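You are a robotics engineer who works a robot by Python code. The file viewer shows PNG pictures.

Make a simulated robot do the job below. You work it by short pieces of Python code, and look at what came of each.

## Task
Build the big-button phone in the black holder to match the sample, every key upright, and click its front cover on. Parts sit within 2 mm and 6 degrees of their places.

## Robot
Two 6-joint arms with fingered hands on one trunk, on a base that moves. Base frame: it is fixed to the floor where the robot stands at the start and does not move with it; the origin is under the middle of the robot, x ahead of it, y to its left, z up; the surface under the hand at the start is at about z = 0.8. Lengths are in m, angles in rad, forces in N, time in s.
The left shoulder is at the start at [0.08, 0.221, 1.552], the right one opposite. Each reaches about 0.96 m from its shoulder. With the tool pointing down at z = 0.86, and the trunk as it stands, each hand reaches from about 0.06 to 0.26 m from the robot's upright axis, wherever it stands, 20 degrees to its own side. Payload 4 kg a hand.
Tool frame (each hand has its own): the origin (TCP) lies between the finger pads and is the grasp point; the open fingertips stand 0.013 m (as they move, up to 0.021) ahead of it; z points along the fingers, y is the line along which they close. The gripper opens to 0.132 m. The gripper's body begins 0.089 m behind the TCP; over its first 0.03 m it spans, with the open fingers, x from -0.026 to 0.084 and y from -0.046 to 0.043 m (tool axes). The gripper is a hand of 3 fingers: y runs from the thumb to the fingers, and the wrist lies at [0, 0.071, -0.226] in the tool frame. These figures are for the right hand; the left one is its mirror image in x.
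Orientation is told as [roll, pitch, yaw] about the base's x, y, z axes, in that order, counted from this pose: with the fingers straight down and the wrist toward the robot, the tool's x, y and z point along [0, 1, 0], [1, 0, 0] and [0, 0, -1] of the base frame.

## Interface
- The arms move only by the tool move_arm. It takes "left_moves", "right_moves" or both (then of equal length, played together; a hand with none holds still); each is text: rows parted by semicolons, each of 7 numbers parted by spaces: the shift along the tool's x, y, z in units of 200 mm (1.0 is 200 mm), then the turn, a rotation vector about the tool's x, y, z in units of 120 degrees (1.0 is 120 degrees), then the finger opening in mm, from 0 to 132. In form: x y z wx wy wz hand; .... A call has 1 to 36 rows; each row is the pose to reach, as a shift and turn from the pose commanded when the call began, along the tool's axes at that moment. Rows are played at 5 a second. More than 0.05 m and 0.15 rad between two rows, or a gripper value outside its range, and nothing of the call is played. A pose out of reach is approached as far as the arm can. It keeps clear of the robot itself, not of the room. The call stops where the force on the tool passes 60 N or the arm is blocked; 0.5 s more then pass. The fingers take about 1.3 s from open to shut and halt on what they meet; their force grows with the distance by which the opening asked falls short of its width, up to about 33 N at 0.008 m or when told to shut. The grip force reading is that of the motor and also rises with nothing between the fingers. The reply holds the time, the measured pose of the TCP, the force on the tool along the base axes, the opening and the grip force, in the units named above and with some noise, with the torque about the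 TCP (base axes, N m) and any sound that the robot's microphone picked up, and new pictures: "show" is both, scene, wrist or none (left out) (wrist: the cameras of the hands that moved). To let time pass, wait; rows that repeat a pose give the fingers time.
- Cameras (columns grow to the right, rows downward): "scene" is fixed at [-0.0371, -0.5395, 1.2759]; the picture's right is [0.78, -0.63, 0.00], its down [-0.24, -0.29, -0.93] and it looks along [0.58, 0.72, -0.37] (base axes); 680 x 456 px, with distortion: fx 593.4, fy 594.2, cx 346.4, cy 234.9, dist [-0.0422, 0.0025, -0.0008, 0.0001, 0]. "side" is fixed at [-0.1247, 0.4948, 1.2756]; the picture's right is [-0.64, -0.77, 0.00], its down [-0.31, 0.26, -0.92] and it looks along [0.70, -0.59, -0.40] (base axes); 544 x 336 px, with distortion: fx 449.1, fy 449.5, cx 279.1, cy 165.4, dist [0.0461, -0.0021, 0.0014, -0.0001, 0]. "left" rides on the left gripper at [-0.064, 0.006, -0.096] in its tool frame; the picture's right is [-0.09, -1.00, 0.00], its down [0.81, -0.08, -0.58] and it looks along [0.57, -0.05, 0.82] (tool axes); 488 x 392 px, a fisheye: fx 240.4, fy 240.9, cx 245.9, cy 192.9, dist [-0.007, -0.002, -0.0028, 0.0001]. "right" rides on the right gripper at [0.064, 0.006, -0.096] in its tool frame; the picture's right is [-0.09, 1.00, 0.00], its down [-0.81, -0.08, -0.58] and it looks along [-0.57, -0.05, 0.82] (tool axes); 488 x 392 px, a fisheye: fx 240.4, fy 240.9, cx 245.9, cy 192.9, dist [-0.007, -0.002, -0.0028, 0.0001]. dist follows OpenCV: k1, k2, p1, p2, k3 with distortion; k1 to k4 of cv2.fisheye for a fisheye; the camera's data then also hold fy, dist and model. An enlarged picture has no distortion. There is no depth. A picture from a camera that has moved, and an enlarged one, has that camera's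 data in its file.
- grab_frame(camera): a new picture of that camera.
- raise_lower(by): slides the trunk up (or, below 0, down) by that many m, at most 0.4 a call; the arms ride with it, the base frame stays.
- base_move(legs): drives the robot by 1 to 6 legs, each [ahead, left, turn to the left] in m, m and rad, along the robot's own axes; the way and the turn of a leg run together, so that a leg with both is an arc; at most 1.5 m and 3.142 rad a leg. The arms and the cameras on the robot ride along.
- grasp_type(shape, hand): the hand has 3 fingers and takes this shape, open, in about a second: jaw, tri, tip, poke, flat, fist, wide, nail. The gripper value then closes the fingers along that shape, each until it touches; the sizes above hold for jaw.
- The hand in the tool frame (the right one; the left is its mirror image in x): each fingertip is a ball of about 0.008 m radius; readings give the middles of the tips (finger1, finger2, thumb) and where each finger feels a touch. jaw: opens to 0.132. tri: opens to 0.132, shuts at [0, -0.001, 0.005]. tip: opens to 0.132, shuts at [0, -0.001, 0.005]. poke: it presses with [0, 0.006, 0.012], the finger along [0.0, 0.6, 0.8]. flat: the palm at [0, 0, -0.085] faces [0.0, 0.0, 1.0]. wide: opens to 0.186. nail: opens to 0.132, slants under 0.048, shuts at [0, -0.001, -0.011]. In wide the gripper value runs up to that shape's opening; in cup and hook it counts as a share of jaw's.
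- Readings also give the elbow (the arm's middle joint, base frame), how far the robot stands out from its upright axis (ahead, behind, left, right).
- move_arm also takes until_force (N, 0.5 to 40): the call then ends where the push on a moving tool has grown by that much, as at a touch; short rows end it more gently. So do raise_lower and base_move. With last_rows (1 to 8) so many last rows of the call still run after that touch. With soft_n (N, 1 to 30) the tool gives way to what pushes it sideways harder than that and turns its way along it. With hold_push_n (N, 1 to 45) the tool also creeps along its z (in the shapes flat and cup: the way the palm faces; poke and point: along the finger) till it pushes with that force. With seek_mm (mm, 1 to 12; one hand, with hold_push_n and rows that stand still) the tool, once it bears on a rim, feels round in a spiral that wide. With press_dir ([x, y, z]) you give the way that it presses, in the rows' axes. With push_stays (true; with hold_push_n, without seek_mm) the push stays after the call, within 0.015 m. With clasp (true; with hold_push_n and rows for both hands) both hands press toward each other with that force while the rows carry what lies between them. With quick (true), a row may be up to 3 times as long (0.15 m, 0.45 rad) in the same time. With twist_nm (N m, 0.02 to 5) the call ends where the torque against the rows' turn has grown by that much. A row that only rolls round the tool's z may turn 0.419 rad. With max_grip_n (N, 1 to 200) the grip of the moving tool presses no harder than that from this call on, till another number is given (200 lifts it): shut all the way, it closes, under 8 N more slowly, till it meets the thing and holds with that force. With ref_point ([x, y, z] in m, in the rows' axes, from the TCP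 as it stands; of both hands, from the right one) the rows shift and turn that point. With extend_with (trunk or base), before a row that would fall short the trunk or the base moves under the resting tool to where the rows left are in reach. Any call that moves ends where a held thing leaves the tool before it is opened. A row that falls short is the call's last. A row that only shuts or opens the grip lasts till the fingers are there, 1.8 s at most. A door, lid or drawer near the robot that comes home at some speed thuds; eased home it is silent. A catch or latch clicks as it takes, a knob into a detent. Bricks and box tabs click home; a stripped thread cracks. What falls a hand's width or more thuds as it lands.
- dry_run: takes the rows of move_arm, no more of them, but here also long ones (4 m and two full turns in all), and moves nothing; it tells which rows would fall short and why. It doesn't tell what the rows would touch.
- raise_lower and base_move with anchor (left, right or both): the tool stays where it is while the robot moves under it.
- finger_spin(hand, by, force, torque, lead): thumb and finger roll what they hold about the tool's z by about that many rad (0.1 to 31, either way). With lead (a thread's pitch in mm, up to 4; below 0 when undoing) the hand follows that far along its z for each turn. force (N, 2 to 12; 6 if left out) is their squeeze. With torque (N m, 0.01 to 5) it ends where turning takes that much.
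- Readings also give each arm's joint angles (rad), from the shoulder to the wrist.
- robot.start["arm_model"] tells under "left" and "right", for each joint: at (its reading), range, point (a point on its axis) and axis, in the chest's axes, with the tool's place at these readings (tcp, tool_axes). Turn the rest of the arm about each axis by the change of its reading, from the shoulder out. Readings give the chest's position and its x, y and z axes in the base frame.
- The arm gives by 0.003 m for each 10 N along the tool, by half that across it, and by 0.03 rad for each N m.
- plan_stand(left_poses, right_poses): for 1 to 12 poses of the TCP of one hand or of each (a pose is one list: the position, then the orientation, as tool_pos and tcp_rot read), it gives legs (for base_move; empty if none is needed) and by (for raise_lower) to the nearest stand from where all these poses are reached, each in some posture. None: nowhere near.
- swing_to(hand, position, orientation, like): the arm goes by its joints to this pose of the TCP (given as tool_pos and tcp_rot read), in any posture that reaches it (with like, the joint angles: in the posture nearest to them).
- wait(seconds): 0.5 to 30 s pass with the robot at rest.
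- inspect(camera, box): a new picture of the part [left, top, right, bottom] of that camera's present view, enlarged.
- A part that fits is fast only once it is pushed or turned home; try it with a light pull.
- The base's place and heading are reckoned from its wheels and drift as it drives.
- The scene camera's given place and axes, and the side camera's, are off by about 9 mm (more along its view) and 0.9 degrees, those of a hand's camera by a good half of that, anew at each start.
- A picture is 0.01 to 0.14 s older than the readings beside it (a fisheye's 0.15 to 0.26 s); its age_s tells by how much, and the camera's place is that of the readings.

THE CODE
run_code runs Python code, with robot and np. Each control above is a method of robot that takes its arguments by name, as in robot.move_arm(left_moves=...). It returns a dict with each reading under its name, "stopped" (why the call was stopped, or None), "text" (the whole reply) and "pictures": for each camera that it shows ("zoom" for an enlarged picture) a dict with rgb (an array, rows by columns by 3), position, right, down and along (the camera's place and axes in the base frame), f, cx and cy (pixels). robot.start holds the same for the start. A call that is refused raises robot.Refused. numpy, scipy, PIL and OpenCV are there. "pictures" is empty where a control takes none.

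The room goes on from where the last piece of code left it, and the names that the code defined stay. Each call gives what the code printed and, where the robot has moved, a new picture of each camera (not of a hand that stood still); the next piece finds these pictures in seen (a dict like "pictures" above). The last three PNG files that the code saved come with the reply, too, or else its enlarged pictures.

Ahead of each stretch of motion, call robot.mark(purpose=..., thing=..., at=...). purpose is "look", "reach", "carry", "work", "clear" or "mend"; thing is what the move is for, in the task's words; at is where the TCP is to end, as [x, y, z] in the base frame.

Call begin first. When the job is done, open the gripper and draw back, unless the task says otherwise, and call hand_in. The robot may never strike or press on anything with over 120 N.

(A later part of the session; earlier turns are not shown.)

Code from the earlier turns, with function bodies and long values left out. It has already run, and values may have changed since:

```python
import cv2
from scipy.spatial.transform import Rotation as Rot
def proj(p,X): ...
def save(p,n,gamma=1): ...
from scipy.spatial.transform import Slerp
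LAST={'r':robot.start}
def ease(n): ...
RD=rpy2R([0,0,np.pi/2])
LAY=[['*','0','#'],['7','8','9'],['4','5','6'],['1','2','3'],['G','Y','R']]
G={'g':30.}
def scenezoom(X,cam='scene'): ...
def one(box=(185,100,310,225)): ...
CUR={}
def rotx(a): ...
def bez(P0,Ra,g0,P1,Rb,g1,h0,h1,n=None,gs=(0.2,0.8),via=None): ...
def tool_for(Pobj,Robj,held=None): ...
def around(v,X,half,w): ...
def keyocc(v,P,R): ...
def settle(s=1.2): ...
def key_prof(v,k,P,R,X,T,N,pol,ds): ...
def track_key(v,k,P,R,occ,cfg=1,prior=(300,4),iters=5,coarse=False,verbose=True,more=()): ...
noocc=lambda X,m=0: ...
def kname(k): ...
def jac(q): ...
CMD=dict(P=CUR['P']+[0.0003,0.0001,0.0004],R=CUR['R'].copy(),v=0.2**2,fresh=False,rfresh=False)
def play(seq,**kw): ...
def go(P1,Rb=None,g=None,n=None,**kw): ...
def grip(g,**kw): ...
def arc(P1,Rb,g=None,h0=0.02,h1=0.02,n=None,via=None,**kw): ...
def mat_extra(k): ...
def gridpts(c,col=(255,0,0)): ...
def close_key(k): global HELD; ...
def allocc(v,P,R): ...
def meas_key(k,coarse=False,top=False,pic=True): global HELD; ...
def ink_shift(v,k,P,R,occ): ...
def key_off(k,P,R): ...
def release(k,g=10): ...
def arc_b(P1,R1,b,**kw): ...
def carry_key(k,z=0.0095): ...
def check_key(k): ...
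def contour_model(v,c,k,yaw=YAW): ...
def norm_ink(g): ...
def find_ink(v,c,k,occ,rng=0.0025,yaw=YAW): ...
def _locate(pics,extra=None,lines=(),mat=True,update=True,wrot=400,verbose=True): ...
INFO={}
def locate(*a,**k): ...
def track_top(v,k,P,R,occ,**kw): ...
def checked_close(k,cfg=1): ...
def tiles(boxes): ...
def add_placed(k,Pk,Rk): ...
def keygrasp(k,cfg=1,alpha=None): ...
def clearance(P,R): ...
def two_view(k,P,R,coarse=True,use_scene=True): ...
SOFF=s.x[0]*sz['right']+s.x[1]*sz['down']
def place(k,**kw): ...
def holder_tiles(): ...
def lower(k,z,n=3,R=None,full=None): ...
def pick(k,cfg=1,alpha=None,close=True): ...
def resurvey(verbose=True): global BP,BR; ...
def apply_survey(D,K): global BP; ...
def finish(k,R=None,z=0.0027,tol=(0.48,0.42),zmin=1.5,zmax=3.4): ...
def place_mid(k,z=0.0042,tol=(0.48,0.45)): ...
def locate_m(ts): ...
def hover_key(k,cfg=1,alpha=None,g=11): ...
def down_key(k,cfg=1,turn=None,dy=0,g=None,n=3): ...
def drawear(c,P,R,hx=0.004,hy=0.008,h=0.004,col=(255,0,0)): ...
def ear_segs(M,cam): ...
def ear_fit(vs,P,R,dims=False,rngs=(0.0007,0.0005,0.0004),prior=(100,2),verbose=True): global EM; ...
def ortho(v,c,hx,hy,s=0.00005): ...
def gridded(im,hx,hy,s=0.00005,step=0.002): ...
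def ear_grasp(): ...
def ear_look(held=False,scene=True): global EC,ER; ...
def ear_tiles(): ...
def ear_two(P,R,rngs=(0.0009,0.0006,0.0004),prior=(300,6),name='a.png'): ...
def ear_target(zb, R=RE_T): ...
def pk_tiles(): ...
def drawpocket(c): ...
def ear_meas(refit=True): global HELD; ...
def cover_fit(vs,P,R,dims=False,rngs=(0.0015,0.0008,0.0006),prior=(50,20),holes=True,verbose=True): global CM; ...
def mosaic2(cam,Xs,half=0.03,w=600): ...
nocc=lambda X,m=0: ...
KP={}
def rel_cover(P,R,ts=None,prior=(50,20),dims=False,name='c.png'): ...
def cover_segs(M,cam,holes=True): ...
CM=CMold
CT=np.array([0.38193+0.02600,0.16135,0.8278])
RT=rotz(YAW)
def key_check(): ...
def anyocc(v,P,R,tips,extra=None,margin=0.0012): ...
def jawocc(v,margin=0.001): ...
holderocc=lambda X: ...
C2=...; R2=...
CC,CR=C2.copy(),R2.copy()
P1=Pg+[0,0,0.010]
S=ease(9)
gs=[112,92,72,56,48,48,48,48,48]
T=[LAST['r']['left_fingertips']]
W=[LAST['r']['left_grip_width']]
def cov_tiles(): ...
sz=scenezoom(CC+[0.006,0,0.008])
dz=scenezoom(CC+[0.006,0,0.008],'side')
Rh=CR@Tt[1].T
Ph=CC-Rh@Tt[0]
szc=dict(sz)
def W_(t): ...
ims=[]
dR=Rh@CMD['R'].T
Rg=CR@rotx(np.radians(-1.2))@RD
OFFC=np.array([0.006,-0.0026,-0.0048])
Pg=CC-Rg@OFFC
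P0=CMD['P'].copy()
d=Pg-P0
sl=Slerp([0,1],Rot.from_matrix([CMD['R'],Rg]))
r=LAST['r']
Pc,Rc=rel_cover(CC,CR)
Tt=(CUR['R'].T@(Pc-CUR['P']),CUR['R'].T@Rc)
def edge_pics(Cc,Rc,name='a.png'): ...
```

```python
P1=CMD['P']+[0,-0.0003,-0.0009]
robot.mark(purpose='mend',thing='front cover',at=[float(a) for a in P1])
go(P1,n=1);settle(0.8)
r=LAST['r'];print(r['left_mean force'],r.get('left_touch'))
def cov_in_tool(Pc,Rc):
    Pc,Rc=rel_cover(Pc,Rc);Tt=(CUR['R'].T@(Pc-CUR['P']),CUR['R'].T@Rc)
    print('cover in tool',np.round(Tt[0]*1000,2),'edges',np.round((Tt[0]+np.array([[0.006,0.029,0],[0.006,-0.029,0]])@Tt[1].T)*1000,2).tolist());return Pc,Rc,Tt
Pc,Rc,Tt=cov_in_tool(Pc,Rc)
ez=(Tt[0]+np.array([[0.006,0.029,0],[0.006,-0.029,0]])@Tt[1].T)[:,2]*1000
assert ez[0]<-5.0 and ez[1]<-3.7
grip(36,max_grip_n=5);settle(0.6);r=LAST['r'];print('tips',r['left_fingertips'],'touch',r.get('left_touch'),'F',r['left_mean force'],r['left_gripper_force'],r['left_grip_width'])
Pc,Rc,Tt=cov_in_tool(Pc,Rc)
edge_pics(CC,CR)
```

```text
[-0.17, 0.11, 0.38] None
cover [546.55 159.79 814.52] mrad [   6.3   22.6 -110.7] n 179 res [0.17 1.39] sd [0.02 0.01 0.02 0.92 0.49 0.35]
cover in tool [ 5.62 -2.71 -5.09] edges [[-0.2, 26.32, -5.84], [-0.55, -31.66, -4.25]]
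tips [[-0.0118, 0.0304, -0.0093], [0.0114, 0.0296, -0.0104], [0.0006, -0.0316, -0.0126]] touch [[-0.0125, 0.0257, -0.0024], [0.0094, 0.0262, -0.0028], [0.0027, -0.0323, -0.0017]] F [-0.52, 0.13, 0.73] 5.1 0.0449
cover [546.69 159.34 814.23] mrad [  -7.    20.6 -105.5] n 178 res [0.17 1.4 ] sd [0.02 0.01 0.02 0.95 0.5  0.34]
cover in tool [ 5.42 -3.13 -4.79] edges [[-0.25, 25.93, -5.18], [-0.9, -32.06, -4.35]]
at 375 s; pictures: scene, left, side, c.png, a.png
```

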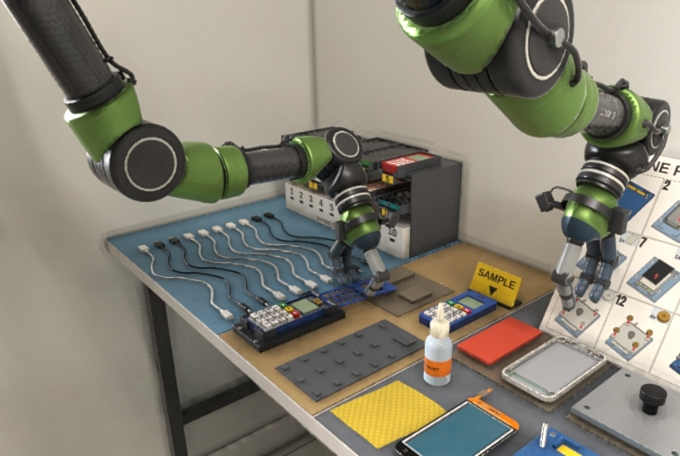

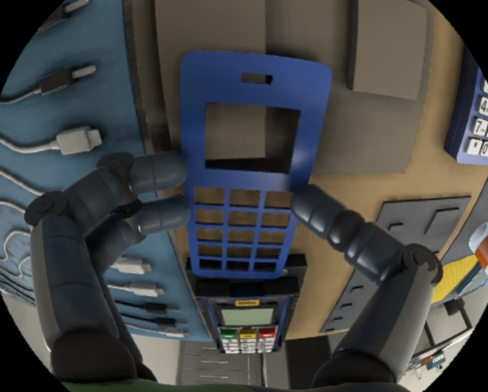

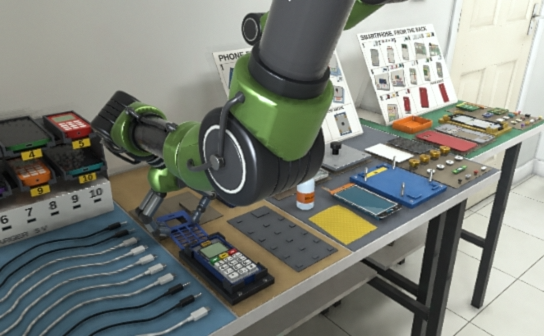

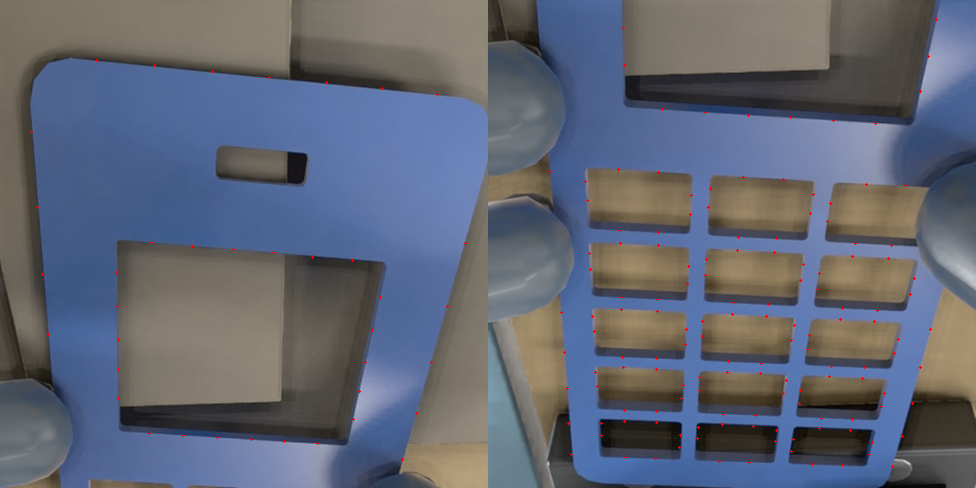

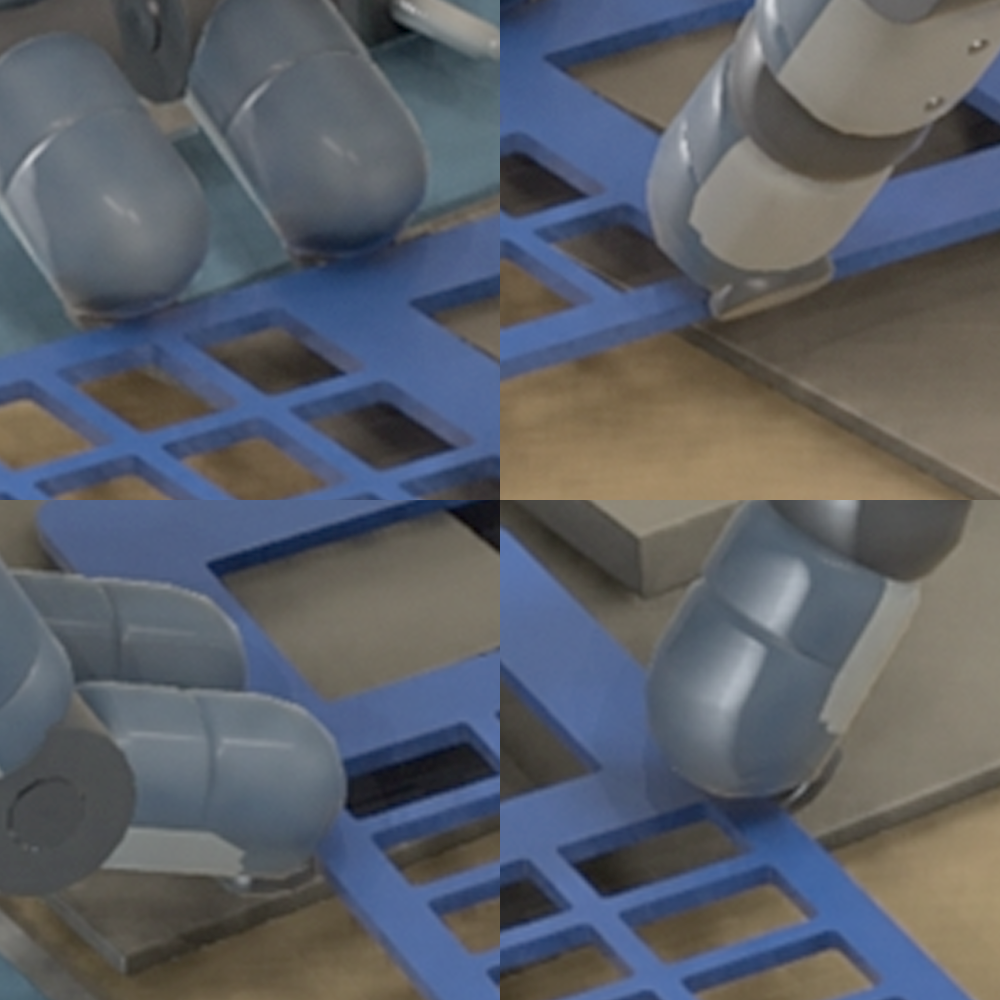

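```python
HELD=Tt
P1=CMD['P']+[0.001,0,0.007];robot.mark(purpose='carry',thing='front cover',at=[float(a) for a in P1])
go(P1,n=3);settle()
for i in range(2):
    r=LAST['r'];print('touch',r.get('left_touch'),'F',r['left_mean force'],r['left_gripper_force'],r['left_grip_width'])
    Pc,Rc,Tt=cov_in_tool(CUR['P']+CUR['R']@HELD[0],CUR['R']@HELD[1]);HELD=Tt
    if i==0: settle(1.5)
```

```text
touch [[-0.0132, 0.0266, -0.003], [0.0102, 0.0262, -0.0033], [0.0033, -0.0315, -0.0022]] F [-0.07, -0.07, -0.16] 5.2 0.0449
cover [547.7  159.39 821.23] mrad [  -7.5   23.9 -105.6] n 177 res [0.28 1.37] sd [0.02 0.01 0.03 1.05 0.53 0.38]
cover in tool [ 5.42 -3.09 -4.78] edges [[-0.26, 25.98, -5.14], [-0.9, -32.01, -4.34]]
touch [[-0.0132, 0.026, -0.0035], [0.0101, 0.0262, -0.0033], [0.0031, -0.0322, -0.0018]] F [0.1, 0.02, -0.1] 5.1 0.0449
cover [547.7  159.38 821.23] mrad [  -7.4   23.8 -105.6] n 177 res [0.29 1.37] sd [0.02 0.01 0.03 1.05 0.53 0.38]
cover in tool [ 5.42 -3.09 -4.79] edges [[-0.26, 25.98, -5.15], [-0.9, -32.01, -4.35]]
at 379 s; pictures: scene, left, side, c.png
```

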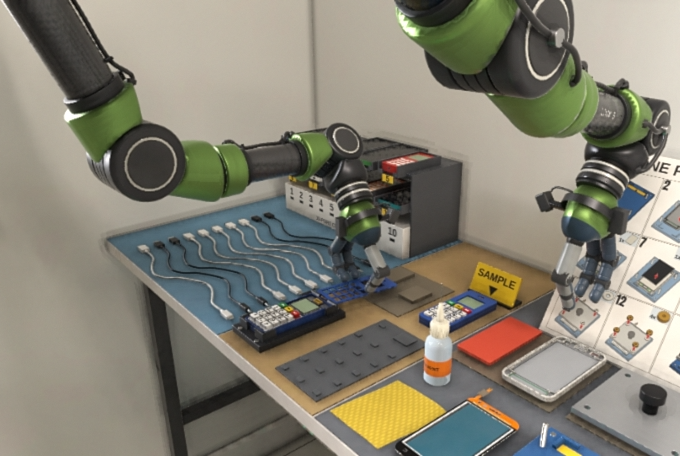

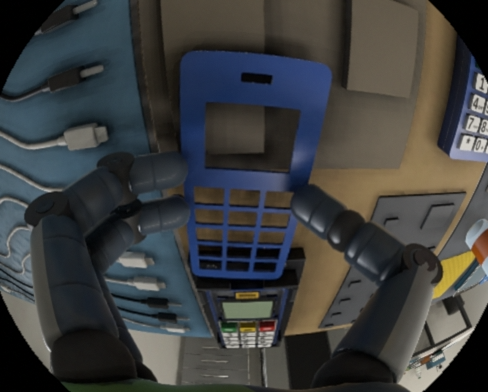

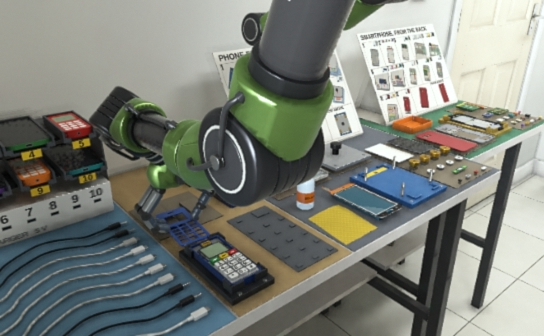

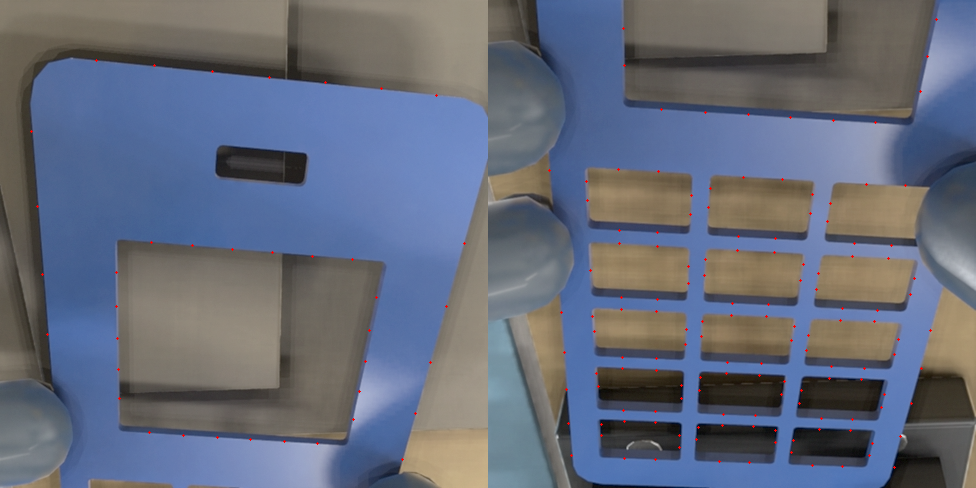

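```python
Pt,Rt=tool_for(CT+[0,0,0.0105],RT);print(Pt,Rot.from_matrix(Rt@RD.T).as_rotvec()*1000)
seq=bez(CMD['P'],CMD['R'],G['g'],Pt,Rt,G['g'],0.042,0.014,14,via=None)
cor=np.array([[sx*0.065,sy*0.029,-0.002] for sx in(-1,1) for sy in(1,-1)])
for P,R,g in seq:
    W=P+(HELD[0]+cor@HELD[1].T)@R.T;print(np.round(W[:2,0].min()*1000,1),np.round(W[:,2].min()*1000,1),end=' | ')
```

```text
[0.4134 0.1643 0.8335] [-13.7597  -7.2164 -14.2048]
480.0 818.8 | 479.9 823.6 | 479.3 832.7 | 473.6 844.2 | 458.7 850.8 | 439.8 853.1 | 419.5 853.4 | 399.2 852.7 | 380.4 851.2 | 364.2 849.2 | 351.6 846.5 | 344.1 842.2 | 342.9 837.6 | 342.8 836.3 |
at 379 s; pictures: none, as the robot has not moved
```

```python
robot.mark(purpose='carry',thing='front cover',at=[float(a) for a in Pt-[0,0,0.0105]])
play(seq);settle()
r=LAST['r'];print('touch',r.get('left_touch'),'F',r['left_mean force'],r['left_gripper_force'],r['left_grip_width'])
save(np.hstack([scenezoom(CT+[-0.02,0,0.003])['rgb'],scenezoom(CT+[0.03,0,0.003])['rgb']]),'a.png',0.7)
save(cv2.resize(scenezoom(CT+[-0.01,0,0.003],'side')['rgb'],None,fx=1.5,fy=1.5,interpolation=cv2.INTER_CUBIC),'b.png',0.7)
ts=cov_tiles();save(np.hstack([p['rgb'] for p in ts]),'c.png',0.7)
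```

```text
touch [[-0.0122, 0.0264, -0.0034], [0.0097, 0.0257, -0.0023], [0.0025, -0.0318, -0.0021]] F [0.05, 0.25, -0.27] 5.4 0.0449
at 384 s; pictures: scene, left, side, a.png, b.png, c.png
```

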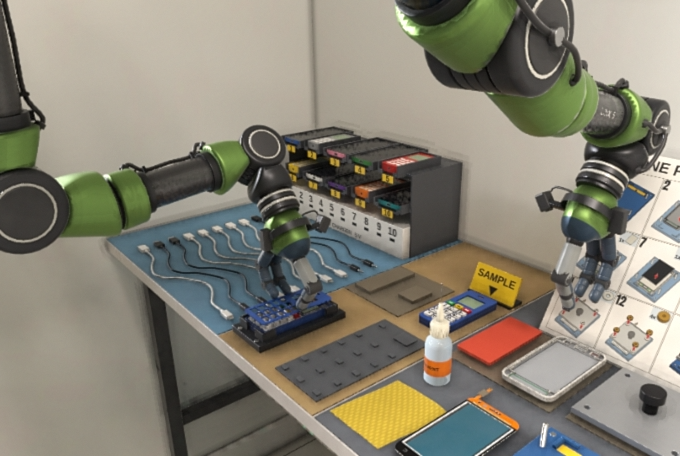

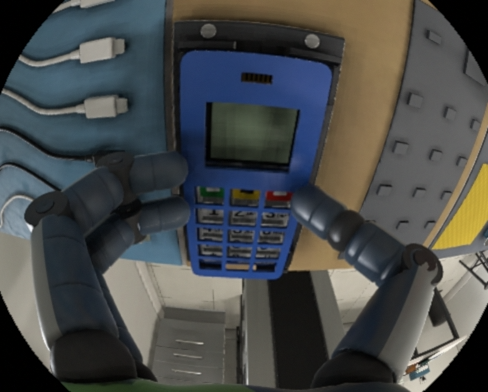

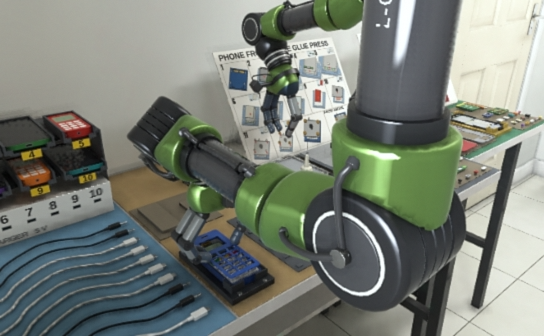

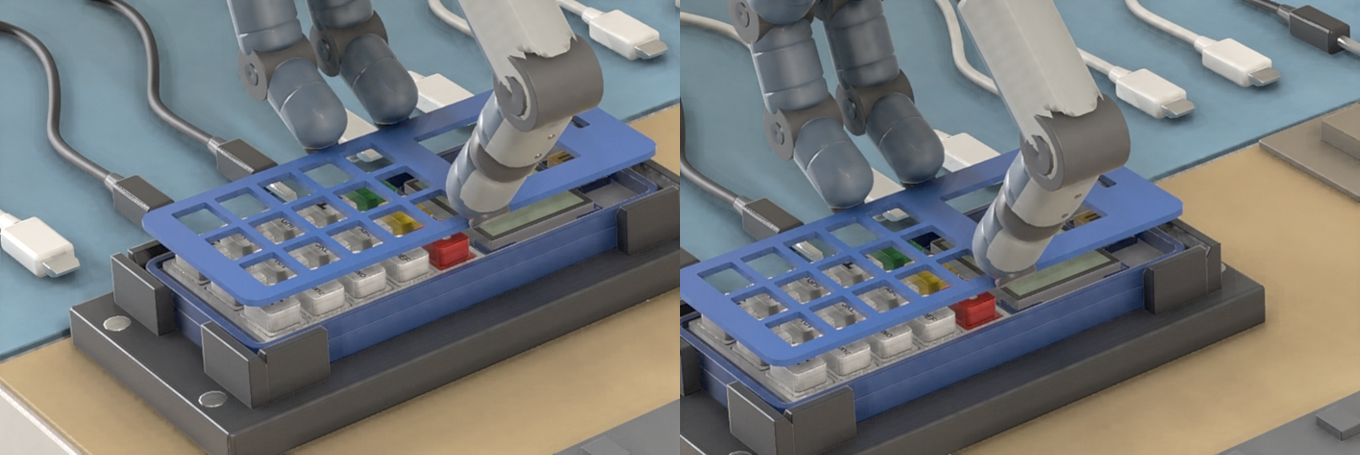

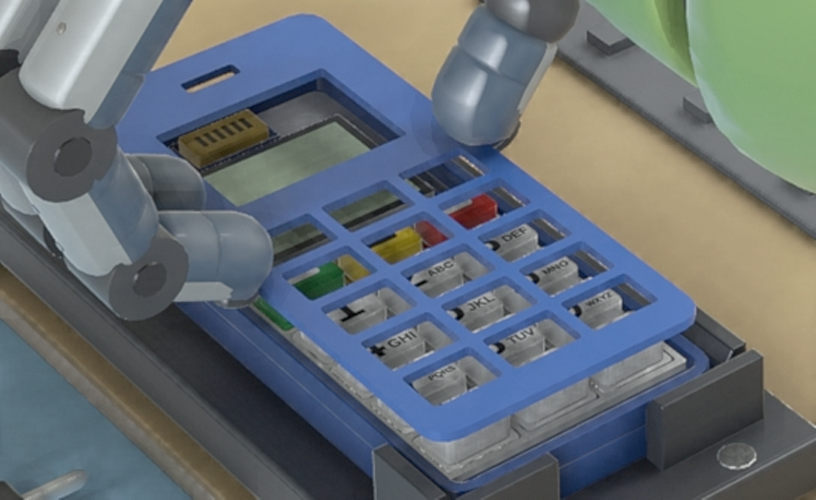

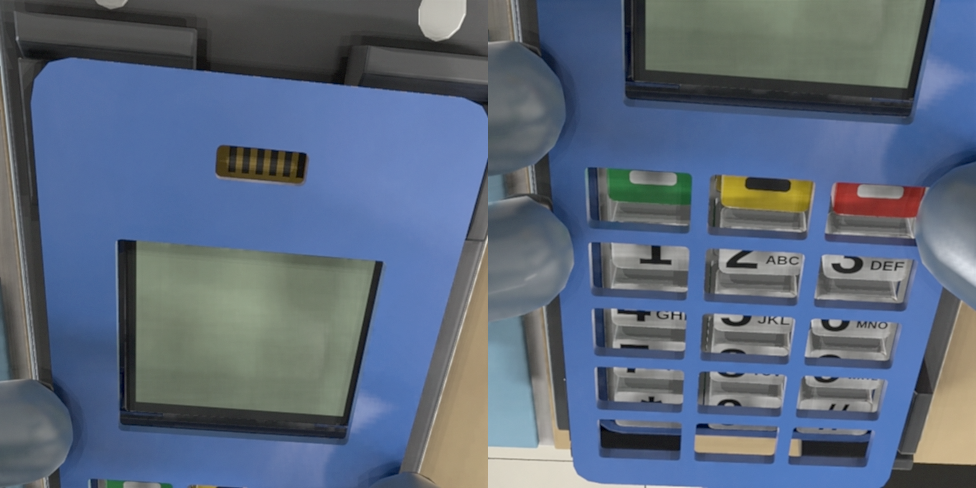

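```python
def cover_segs(M,cam,holes=True):
    S=[];A=np.array
    def rect(cx,cy,hx,hy,sg,mx,my,m):
        for s in (1,-1):
            for n,X,D,mm in((A([s*sg,0,0.]),A([cx+s*hx,cy,0]),A([0,hy-my,0]),m[1]),(A([0,s*sg,0.]),A([cx,cy+s*hy,0]),A([hx-mx,0,0]),m[0])):
                g=n@(cam-X)/cam[2];z=A([0,0,M['t']*(g>0)])
                S.append((X+D-z,X-D-z,n,'blu',-1,mm))
    rect(0,0,M['hx'],M['hy'],1,0.008,0.008,(20,9));rect(M['wx'],0,M['whx'],M['whyy'],-1,0.005,0.005,(5,6))
    if holes:
        for i in range(5):
            for j in range(3): rect(M['kx']+(i-2)*0.013,(1-j)*0.017,M['khx'],M['khy'],-1,0.0040,0.0045,(2,2))
    return S
def fixed_views(X):
    a=[dict(scenezoom(X+[d,0,0])) for d in (-0.02,0.03)]
    for s in a: s['position']=s['position']+SOFF
    return a+[scenezoom(X+[-0.012,0,0],'side')]
def show_fit(vs,name):
    ims=[]
    for v in vs:
        im=np.ascontiguousarray((255*(v['rgb']/255.)**.7).astype(np.uint8))
        for vv,cam,j,o in INFO['clo']:
            if vv is v:
                for u in o: cv2.circle(im,tuple(np.round(u).astype(int)),1,(255,0,0),-1)
        ims.append(cv2.copyMakeBorder(im,0,500-im.shape[0],0,0,cv2.BORDER_CONSTANT))
    save(np.hstack(ims),name)
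Pc,Rc=CUR['P']+CUR['R']@HELD[0],CUR['R']@HELD[1]
FV=fixed_views(Pc);CM['t']=0.002;CMsave=dict(CM)
vo=[(v,jawocc(v,0.002)) for v in FV]
Pf,Rf=cover_fit(vo,Pc,Rc,rngs=(0.002,0.0012,0.0008),prior=(50,10))
Pf2,Rf2=cover_fit(vo,Pf,Rf,rngs=(0.0008,0.0008),prior=(50,10),dims=True);print({k:round(float(x)*1000,2) for k,x in CM.items()});CMF=dict(CM);CM=dict(CMsave)
show_fit(FV,'a.png')
def key_gaps(P,R,K,M=None):
    M=M or CM;o=[]
    for i in range(5):
        for j in range(3):
            h=P+R@[M['kx']+(i-2)*0.013,(1-j)*0.017,-0.002];o.append((K[LAY[i][j]]-h)*1000)
    o=np.array(o);print('key - hole: x',np.round([o[:,0].min(),o[:,0].max()],2),'y',np.round([o[:,1].min(),o[:,1].max()],2),'z',np.round([o[:,2].min(),o[:,2].max()],2));return o
o=key_gaps(Pf,Rf,KP);o=key_gaps(Pf2,Rf2,KP,CMF);print(np.round(o[:,:2].reshape(5,6)[::-1],2))
```

```text
cover [408.68 163.17 838.14] mrad [ 3.9  2.5 -9. ] n 483 res [0.42 1.07] sd [0.02 0.02 0.02 0.6  0.39 0.55]
cover [408.62 163.17 838.12] mrad [ 3.6  2.2 -9.2] n 486 res [0.37 1.1 ] sd [0.05 0.02 0.05 0.63 0.49 0.56]
{'hx': 65.09, 'hy': 29.02, 'wx': 29.72, 'whx': 14.65, 'whyy': 18.5, 'kx': -25.86, 'khx': 5.27, 'khy': 7.31, 't': 2.0}
key - hole: x [-1.29 -0.8 ] y [-1.9  -1.26] z [-5.97 -5.66]
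key - hole: x [-1.33 -0.85] y [-1.91 -1.26] z [-5.93 -5.65]
[[-1.29 -1.35 -1.2  -1.45 -1.27 -1.61]
 [-1.29 -1.71 -1.16 -1.73 -1.1  -1.74]
 [-1.25 -1.49 -1.28 -1.63 -1.27 -1.51]
 [-0.85 -1.26 -0.93 -1.65 -1.17 -1.91]
 [-1.33 -1.49 -1.   -1.9  -1.13 -1.55]]
at 384 s; pictures: a.png
```

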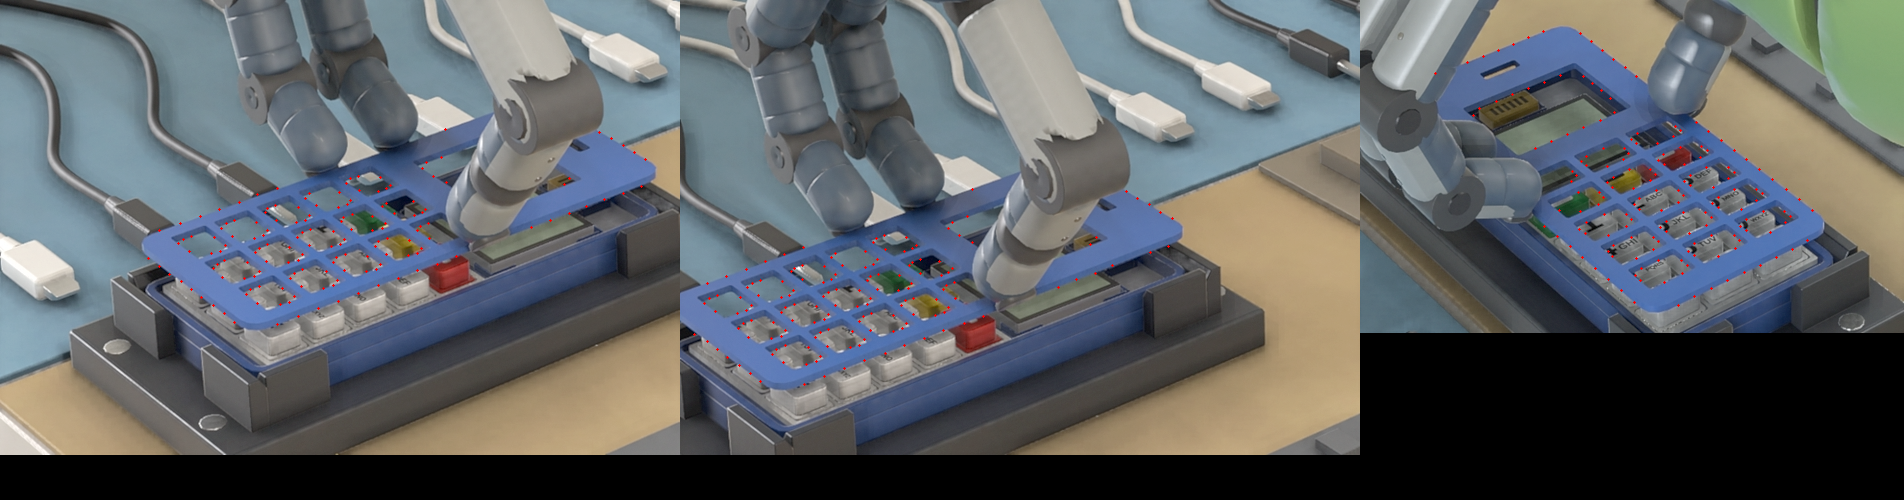

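```python
def covocc(v,P,R):
    c=P+R@HELD[0];Rk=R@HELD[1]
    def f(X,m=0):
        for z in (0,-0.002):
            o=Rk.T@(v['position']-c)-[0,0,z];d=Rk.T@(X-v['position']);q=o-d*o[2]/d[2]
            inside=abs(q[0])<0.065+m and abs(q[1])<0.029+m;win=abs(q[0]-0.03)<0.015-0.0007 and abs(q[1])<0.019-0.0007
            if inside and not win: return True
        return False
    return f
def hand_fix():
    ts=[one((198,88,310,200)),one((365,0,488,123)),one((330,110,470,250))]
    locate(ts,covocc,lines=('scr','mat'))
    Pc,Rc=CUR['P']+CUR['R']@HELD[0],CUR['R']@HELD[1];print('by HELD',np.round(Pc*1000,2),np.round(Rot.from_matrix(Rc).as_rotvec()*1000,1))
    Pc,Rc=rel_cover(Pc,Rc);print('  in tool',np.round(CUR['R'].T@(Pc-CUR['P'])*1000,2));return Pc,Rc
KH={k:KP[k]+np.array([0.00025,-0.00037,0.00012]) for k in KP}
Ph_,Rh_=hand_fix();o=key_gaps(Ph_,Rh_,KH)
```

```text
t 383.5 loc e [0.89 1.44 0.14] [ 5. -2. -4.]  e46 res [0.09 0.17] sd [0.09 0.04 0.14] drot [ 1. -2.  1.]
by HELD [408.8  162.79 838.41] [ 4.7 -2.2 -7.1]
cover [408.89 162.84 838.47] mrad [ 4.8 -0.6 -7.9] n 186 res [0.8 2. ] sd [0.01 0.02 0.03 2.08 0.84 0.44]
  in tool [ 5.33 -3.04 -4.84]
key - hole: x [-1.23 -0.75] y [-1.9  -1.25] z [-6.06 -5.83]
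at 384 s; pictures: c.png
```

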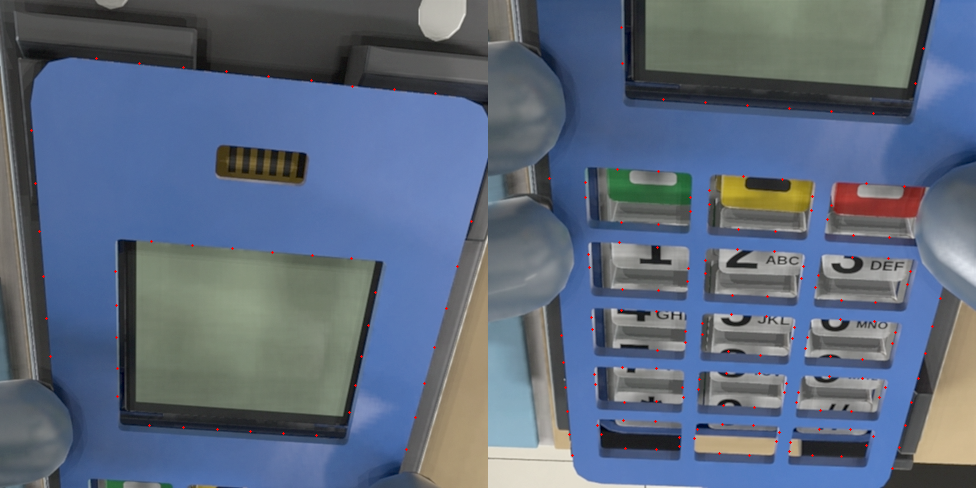

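```python
def cover_move(d,dr=None,n=3,**kw):
    Pc=CUR['P']+CUR['R']@HELD[0]
    dR=np.eye(3) if dr is None else Rot.from_rotvec(dr).as_matrix()
    P1=Pc+d+dR@(CUR['P']-Pc);R1=CMD['R'] if dr is None else dR@CMD['R'];P0=CMD['P'].copy();dd=P1-P0;print('  cmd',np.round(dd*1000,2))
    sl=Slerp([0,1],Rot.from_matrix([CMD['R'],R1]))
    robot.mark(purpose='carry',thing='front cover',at=[float(a) for a in P1])
    r=play([(P0+dd*[min(1,2*s),min(1,2*s),s],R1 if dr is None else sl(min(1,2*s)).as_matrix(),G['g']) for s in ease(n)],**kw);settle();return r
def cover_meas():
    r=LAST['r'];print('F',r['left_mean force'],r['left_torque'],r['left_gripper_force'])
    Ph_,Rh_=hand_fix();o1=key_gaps(Ph_,Rh_,KH)
    FV=fixed_views(Ph_);vo=[(v,jawocc(v,0.002)) for v in FV]
    Pf,Rf=cover_fit(vo,Ph_+[-0.00025,0.00037,-0.0002],Rh_,rngs=(0.0012,0.0008),prior=(50,10));o2=key_gaps(Pf,Rf,KP)
    save(np.hstack([FV[0]['rgb'],FV[1]['rgb']]),'a.png',0.7);save(cv2.resize(FV[2]['rgb'],None,fx=1.5,fy=1.5,interpolation=cv2.INTER_CUBIC),'b.png',0.7)
    return (o1+o2)/2
cover_move(np.array([-0.00100,-0.00160,-0.0048]),np.array([-0.004,0,0.004]))
o=cover_meas()
```

```text
cmd [-0.77 -1.21 -4.77]
F [0.04, -0.18, -0.2] [0.02, 0.0, -0.02] 4.5
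  t 385.6 loc e [-0.45  0.13  1.01] [ 3. -5. -1.]  e43 res [0.1  0.22] sd [0.09 0.05 0.16] drot [ 2. -2.  1.]
by HELD [407.35 161.31 834.61] [ 0.6 -5.2 -0.8]
cover [407.57 161.34 834.73] mrad [-1.4 -1.8 -0.5] n 182 res [0.81 2.44] sd [0.02 0.01 0.03 1.68 0.78 0.43]
  in tool [ 5.19 -3.05 -4.9 ]
key - hole: x [-0.02  0.69] y [-0.16  0.54] z [-2.24 -2.13]
cover [407.29 161.56 834.24] mrad [ 1.9  0.3 -2.9] n 495 res [0.53 1.14] sd [0.02 0.03 0.02 0.63 0.49 0.69]
key - hole: x [0.05 0.69] y [-0.05  0.59] z [-1.92 -1.79]
at 386 s; pictures: scene, left, side, c.png, a.png, b.png
```

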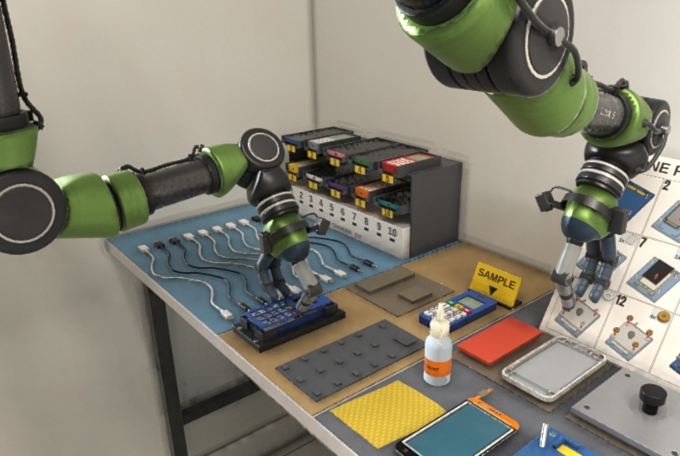

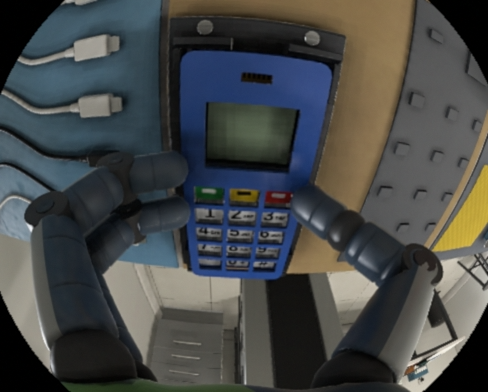

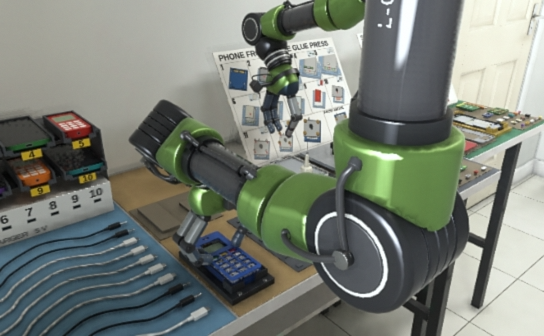

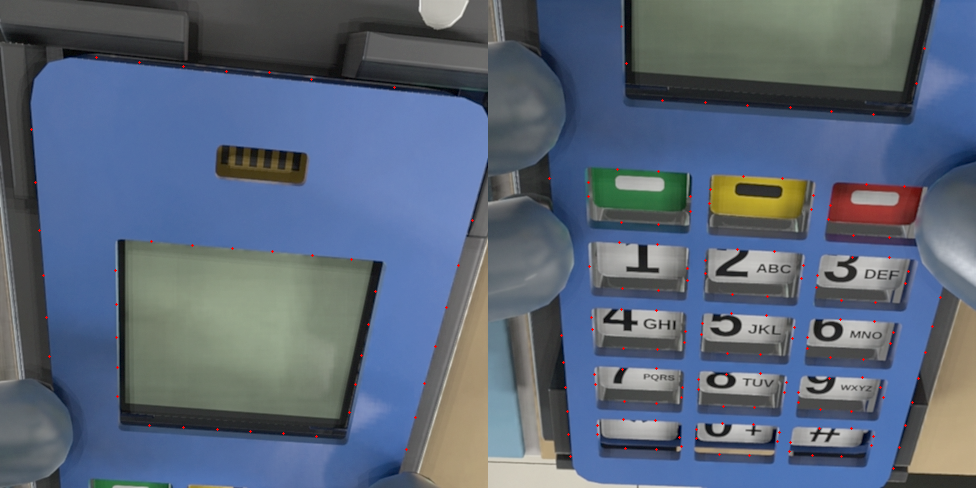

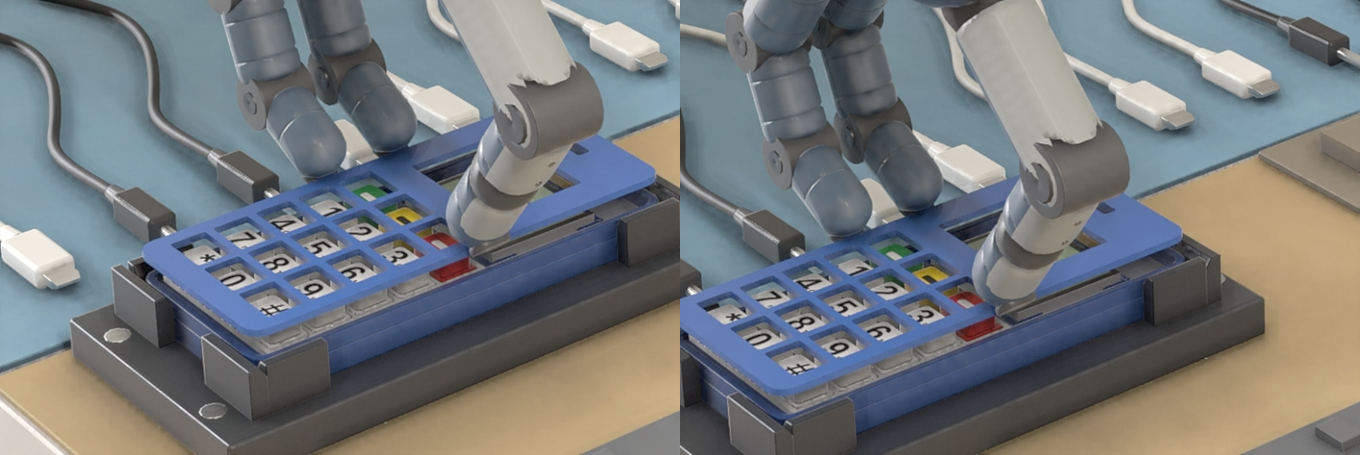

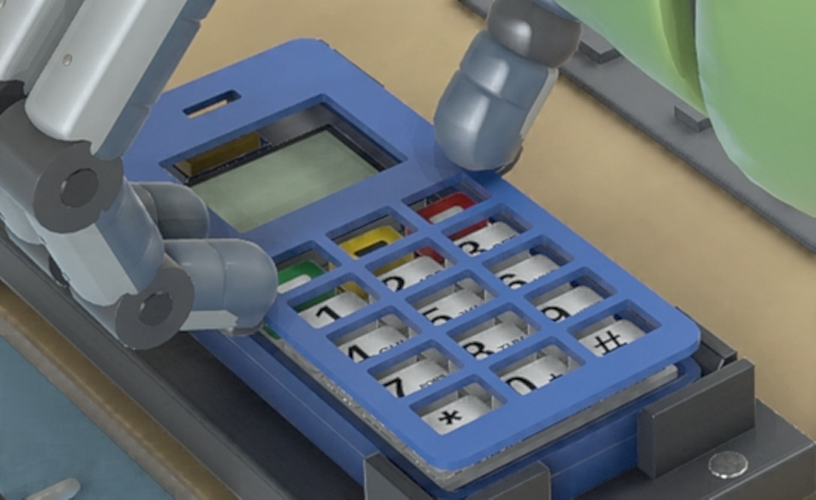

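```python
cover_move(np.array([0.00032,0.00018,-0.0047]),None,n=4,until_force=2.5)
o=cover_meas()
```

```text
cmd [ 0.06  0.25 -4.11]
F [-0.02, -1.07, -0.03] [0.02, -0.01, 0.0] 5.4
  t 388.0 loc e [0.18 0.37 0.08] [ 5. -4. -2.]  e36 res [0.1  0.24] sd [0.15 0.05 0.28] drot [ 3. -2.  3.]
by HELD [407.85 161.86 829.99] [ 3.3 -5.3 -2.1]
cover [407.98 161.96 829.9 ] mrad [-5.  -5.3 -2.6] n 147 res [0.57 2.72] sd [0.02 0.02 0.03 1.43 0.75 0.46]
  in tool [ 5.29 -2.98 -4.71]
key - hole: x [-0.4   0.24] y [-0.8  -0.15] z [2.54 2.94]
cover [407.63 162.44 829.06] mrad [-4.1 -4.9 -3.2] n 315 res [0.44 1.14] sd [0.03 0.03 0.02 0.88 0.48 0.77]
key - hole: x [-0.29  0.34] y [-0.93 -0.29] z [3.28 3.63]
at 388 s; pictures: scene, left, side, c.png, a.png, b.png
```

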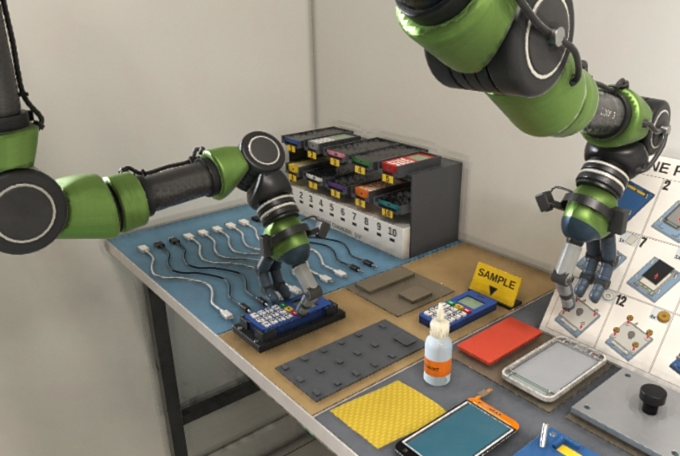

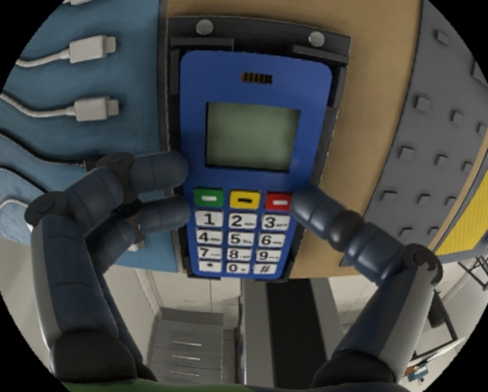

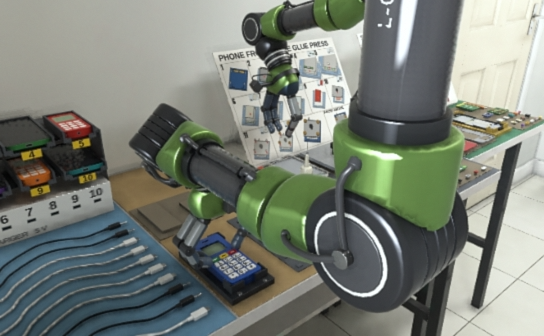

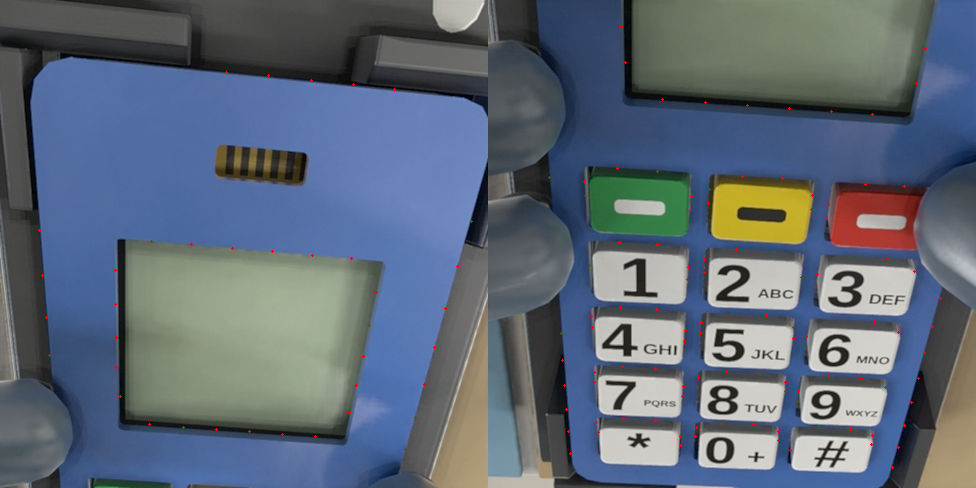

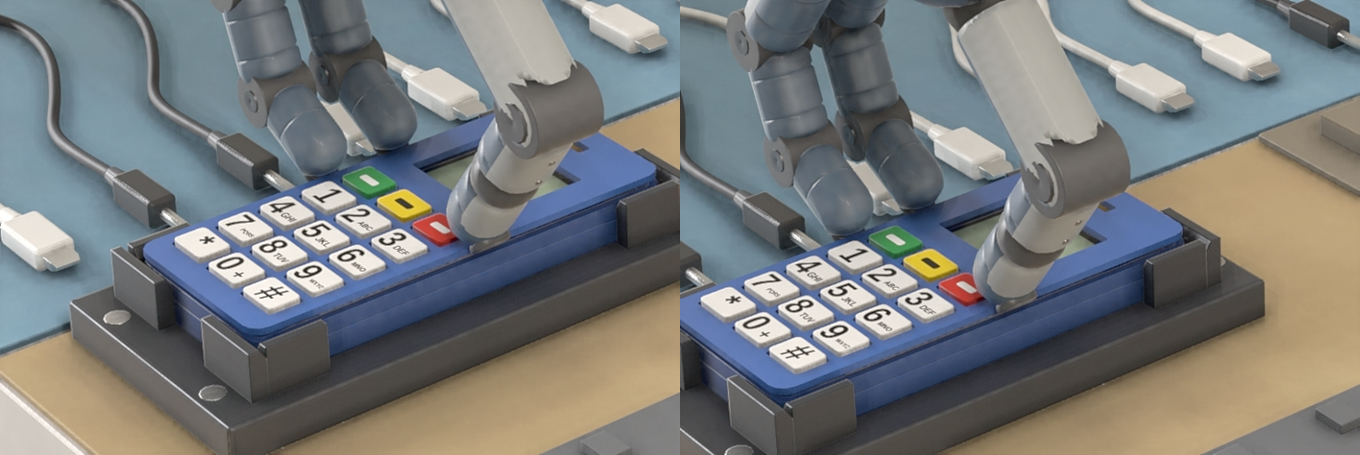

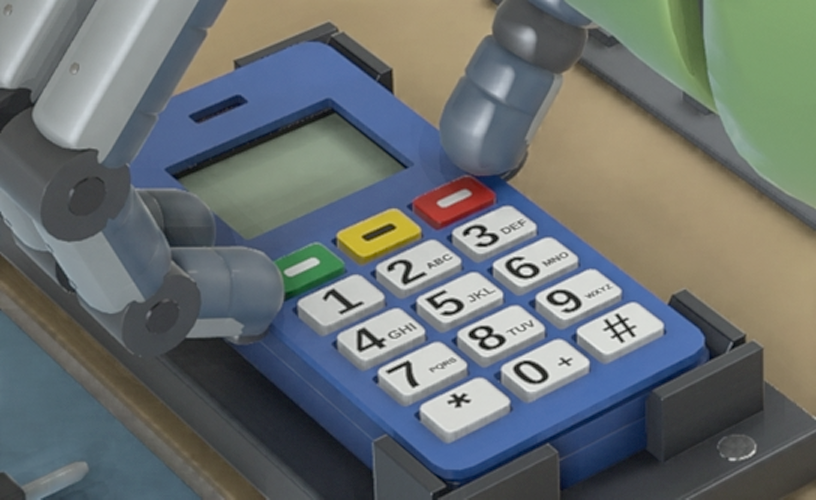

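```python
P1=CUR['P']+np.array([-0.0001,-0.00085,-0.0008]);P0=CMD['P'].copy();print((P1-P0)*1000)
P1=P0+np.array([-0.0001,-0.0009,-0.0008])
robot.mark(purpose='carry',thing='front cover',at=[float(a) for a in P1])
play([(P0+(P1-P0)*[1,1,0.4],CMD['R'],G['g']),(P1,CMD['R'],G['g'])],until_force=3);print(LAST['r']['left_wrist_force'])
robot.mark(purpose='clear',thing='front cover',at=[float(a) for a in P1])
grip(48,loud=True);settle(0.8)
HELDsave=HELD
o=cover_meas()
```

```text
[ 0.0294 -0.588  -0.7411]
[0.9, -0.7, 0.8]
t: 389.2
left_tool_pos: [0.4131, 0.1649, 0.8232]
left_tcp_rot: [-0.012, 0.018, 1.555]
left_wrist_force: [0.4, 0.2, 1.5]
left_mean force: [0.42, -0.1, 1.15]
left_torque: [-0.01, 0.02, 0.0]
left_grip_width: 0.0446
left_gripper_force: 0.1
left_shape: nail
left_fingertips: [[-0.0122, 0.0313, -0.01], [0.0117, 0.0307, -0.0109], [0.0006, -0.0316, -0.0126]]
left_touch: [-, [0.0107, 0.0263, -0.0042], [0.0004, -0.0319, -0.0024]]
left_joint angles: [0.054, -0.14, 0.0, 1.775, 0.717, -1.653, 1.553]
left_elbow: [0.0662, 0.2204, 1.0645]
right_tool_pos: [0.6571, -0.1777, 0.9011]
right_tcp_rot: [0.001, 0.003, -0.001]
right_wrist_force: [-0.4, 0.1, 0.7]
right_mean force: [-0.23, 0.2, 0.52]
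right_torque: [0.02, 0.0, 0.01]
right_grip_width: 0.0315
right_gripper_force: 0.1
right_shape: jaw
right_fingertips: [[0.0118, 0.023, 0.0039], [-0.0115, 0.0233, 0.005], [-0.0007, -0.0237, 0.0039]]
right_joint angles: [-0.066, 0.946, 0.0, 0.368, 0.047, -2.011, 0.07]
right_elbow: [0.407, -0.2032, 1.2533]
left joints allow a turn about the tool's z of: [0.524, -1.222]
trunk travel left (down, up): [-0.694, 0.146]
robot x, y, heading: [0.0021, 0.0017, -0.003]
stands out: [0.786, 0.29, 0.296, 0.297]
chest position: [0.0044, 0.0001, 1.442]
chest axes: [[1.0, 0.0, -0.0027], [0.0, 1.0, -0.0001], [0.0027, 0.0001, 1.0]]
F [-0.3, 0.4, 0.82] [-0.05, -0.02, 0.02] 0.0
  t 390.0 loc e [-0.15  1.11 -0.02] [ 2. -3. -3.]  e36 res [0.1 0.9] sd [0.1  0.11 0.18] drot [ 1. -1.  1.]
by HELD [407.46 161.82 829.12] [ 0.3 -5.2 -3.2]
cover [407.87 161.21 829.78] mrad [ 34.6  11.3 -15. ] n 151 res [0.5  2.01] sd [0.02 0.02 0.04 1.4  0.88 0.4 ]
  in tool [ 5.   -3.7  -5.44]
key - hole: x [-0.32  0.19] y [-0.66  0.18] z [1.51 3.34]
cover [407.57 161.02 829.11] mrad [ 29.7  10.  -14.8] n 308 res [0.5  1.23] sd [0.03 0.03 0.02 0.77 0.47 0.73]
key - hole: x [-0.27  0.23] y [-0.09  0.75] z [2.21 3.8 ]
at 390 s; pictures: scene, left, side, c.png, a.png, b.png
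```

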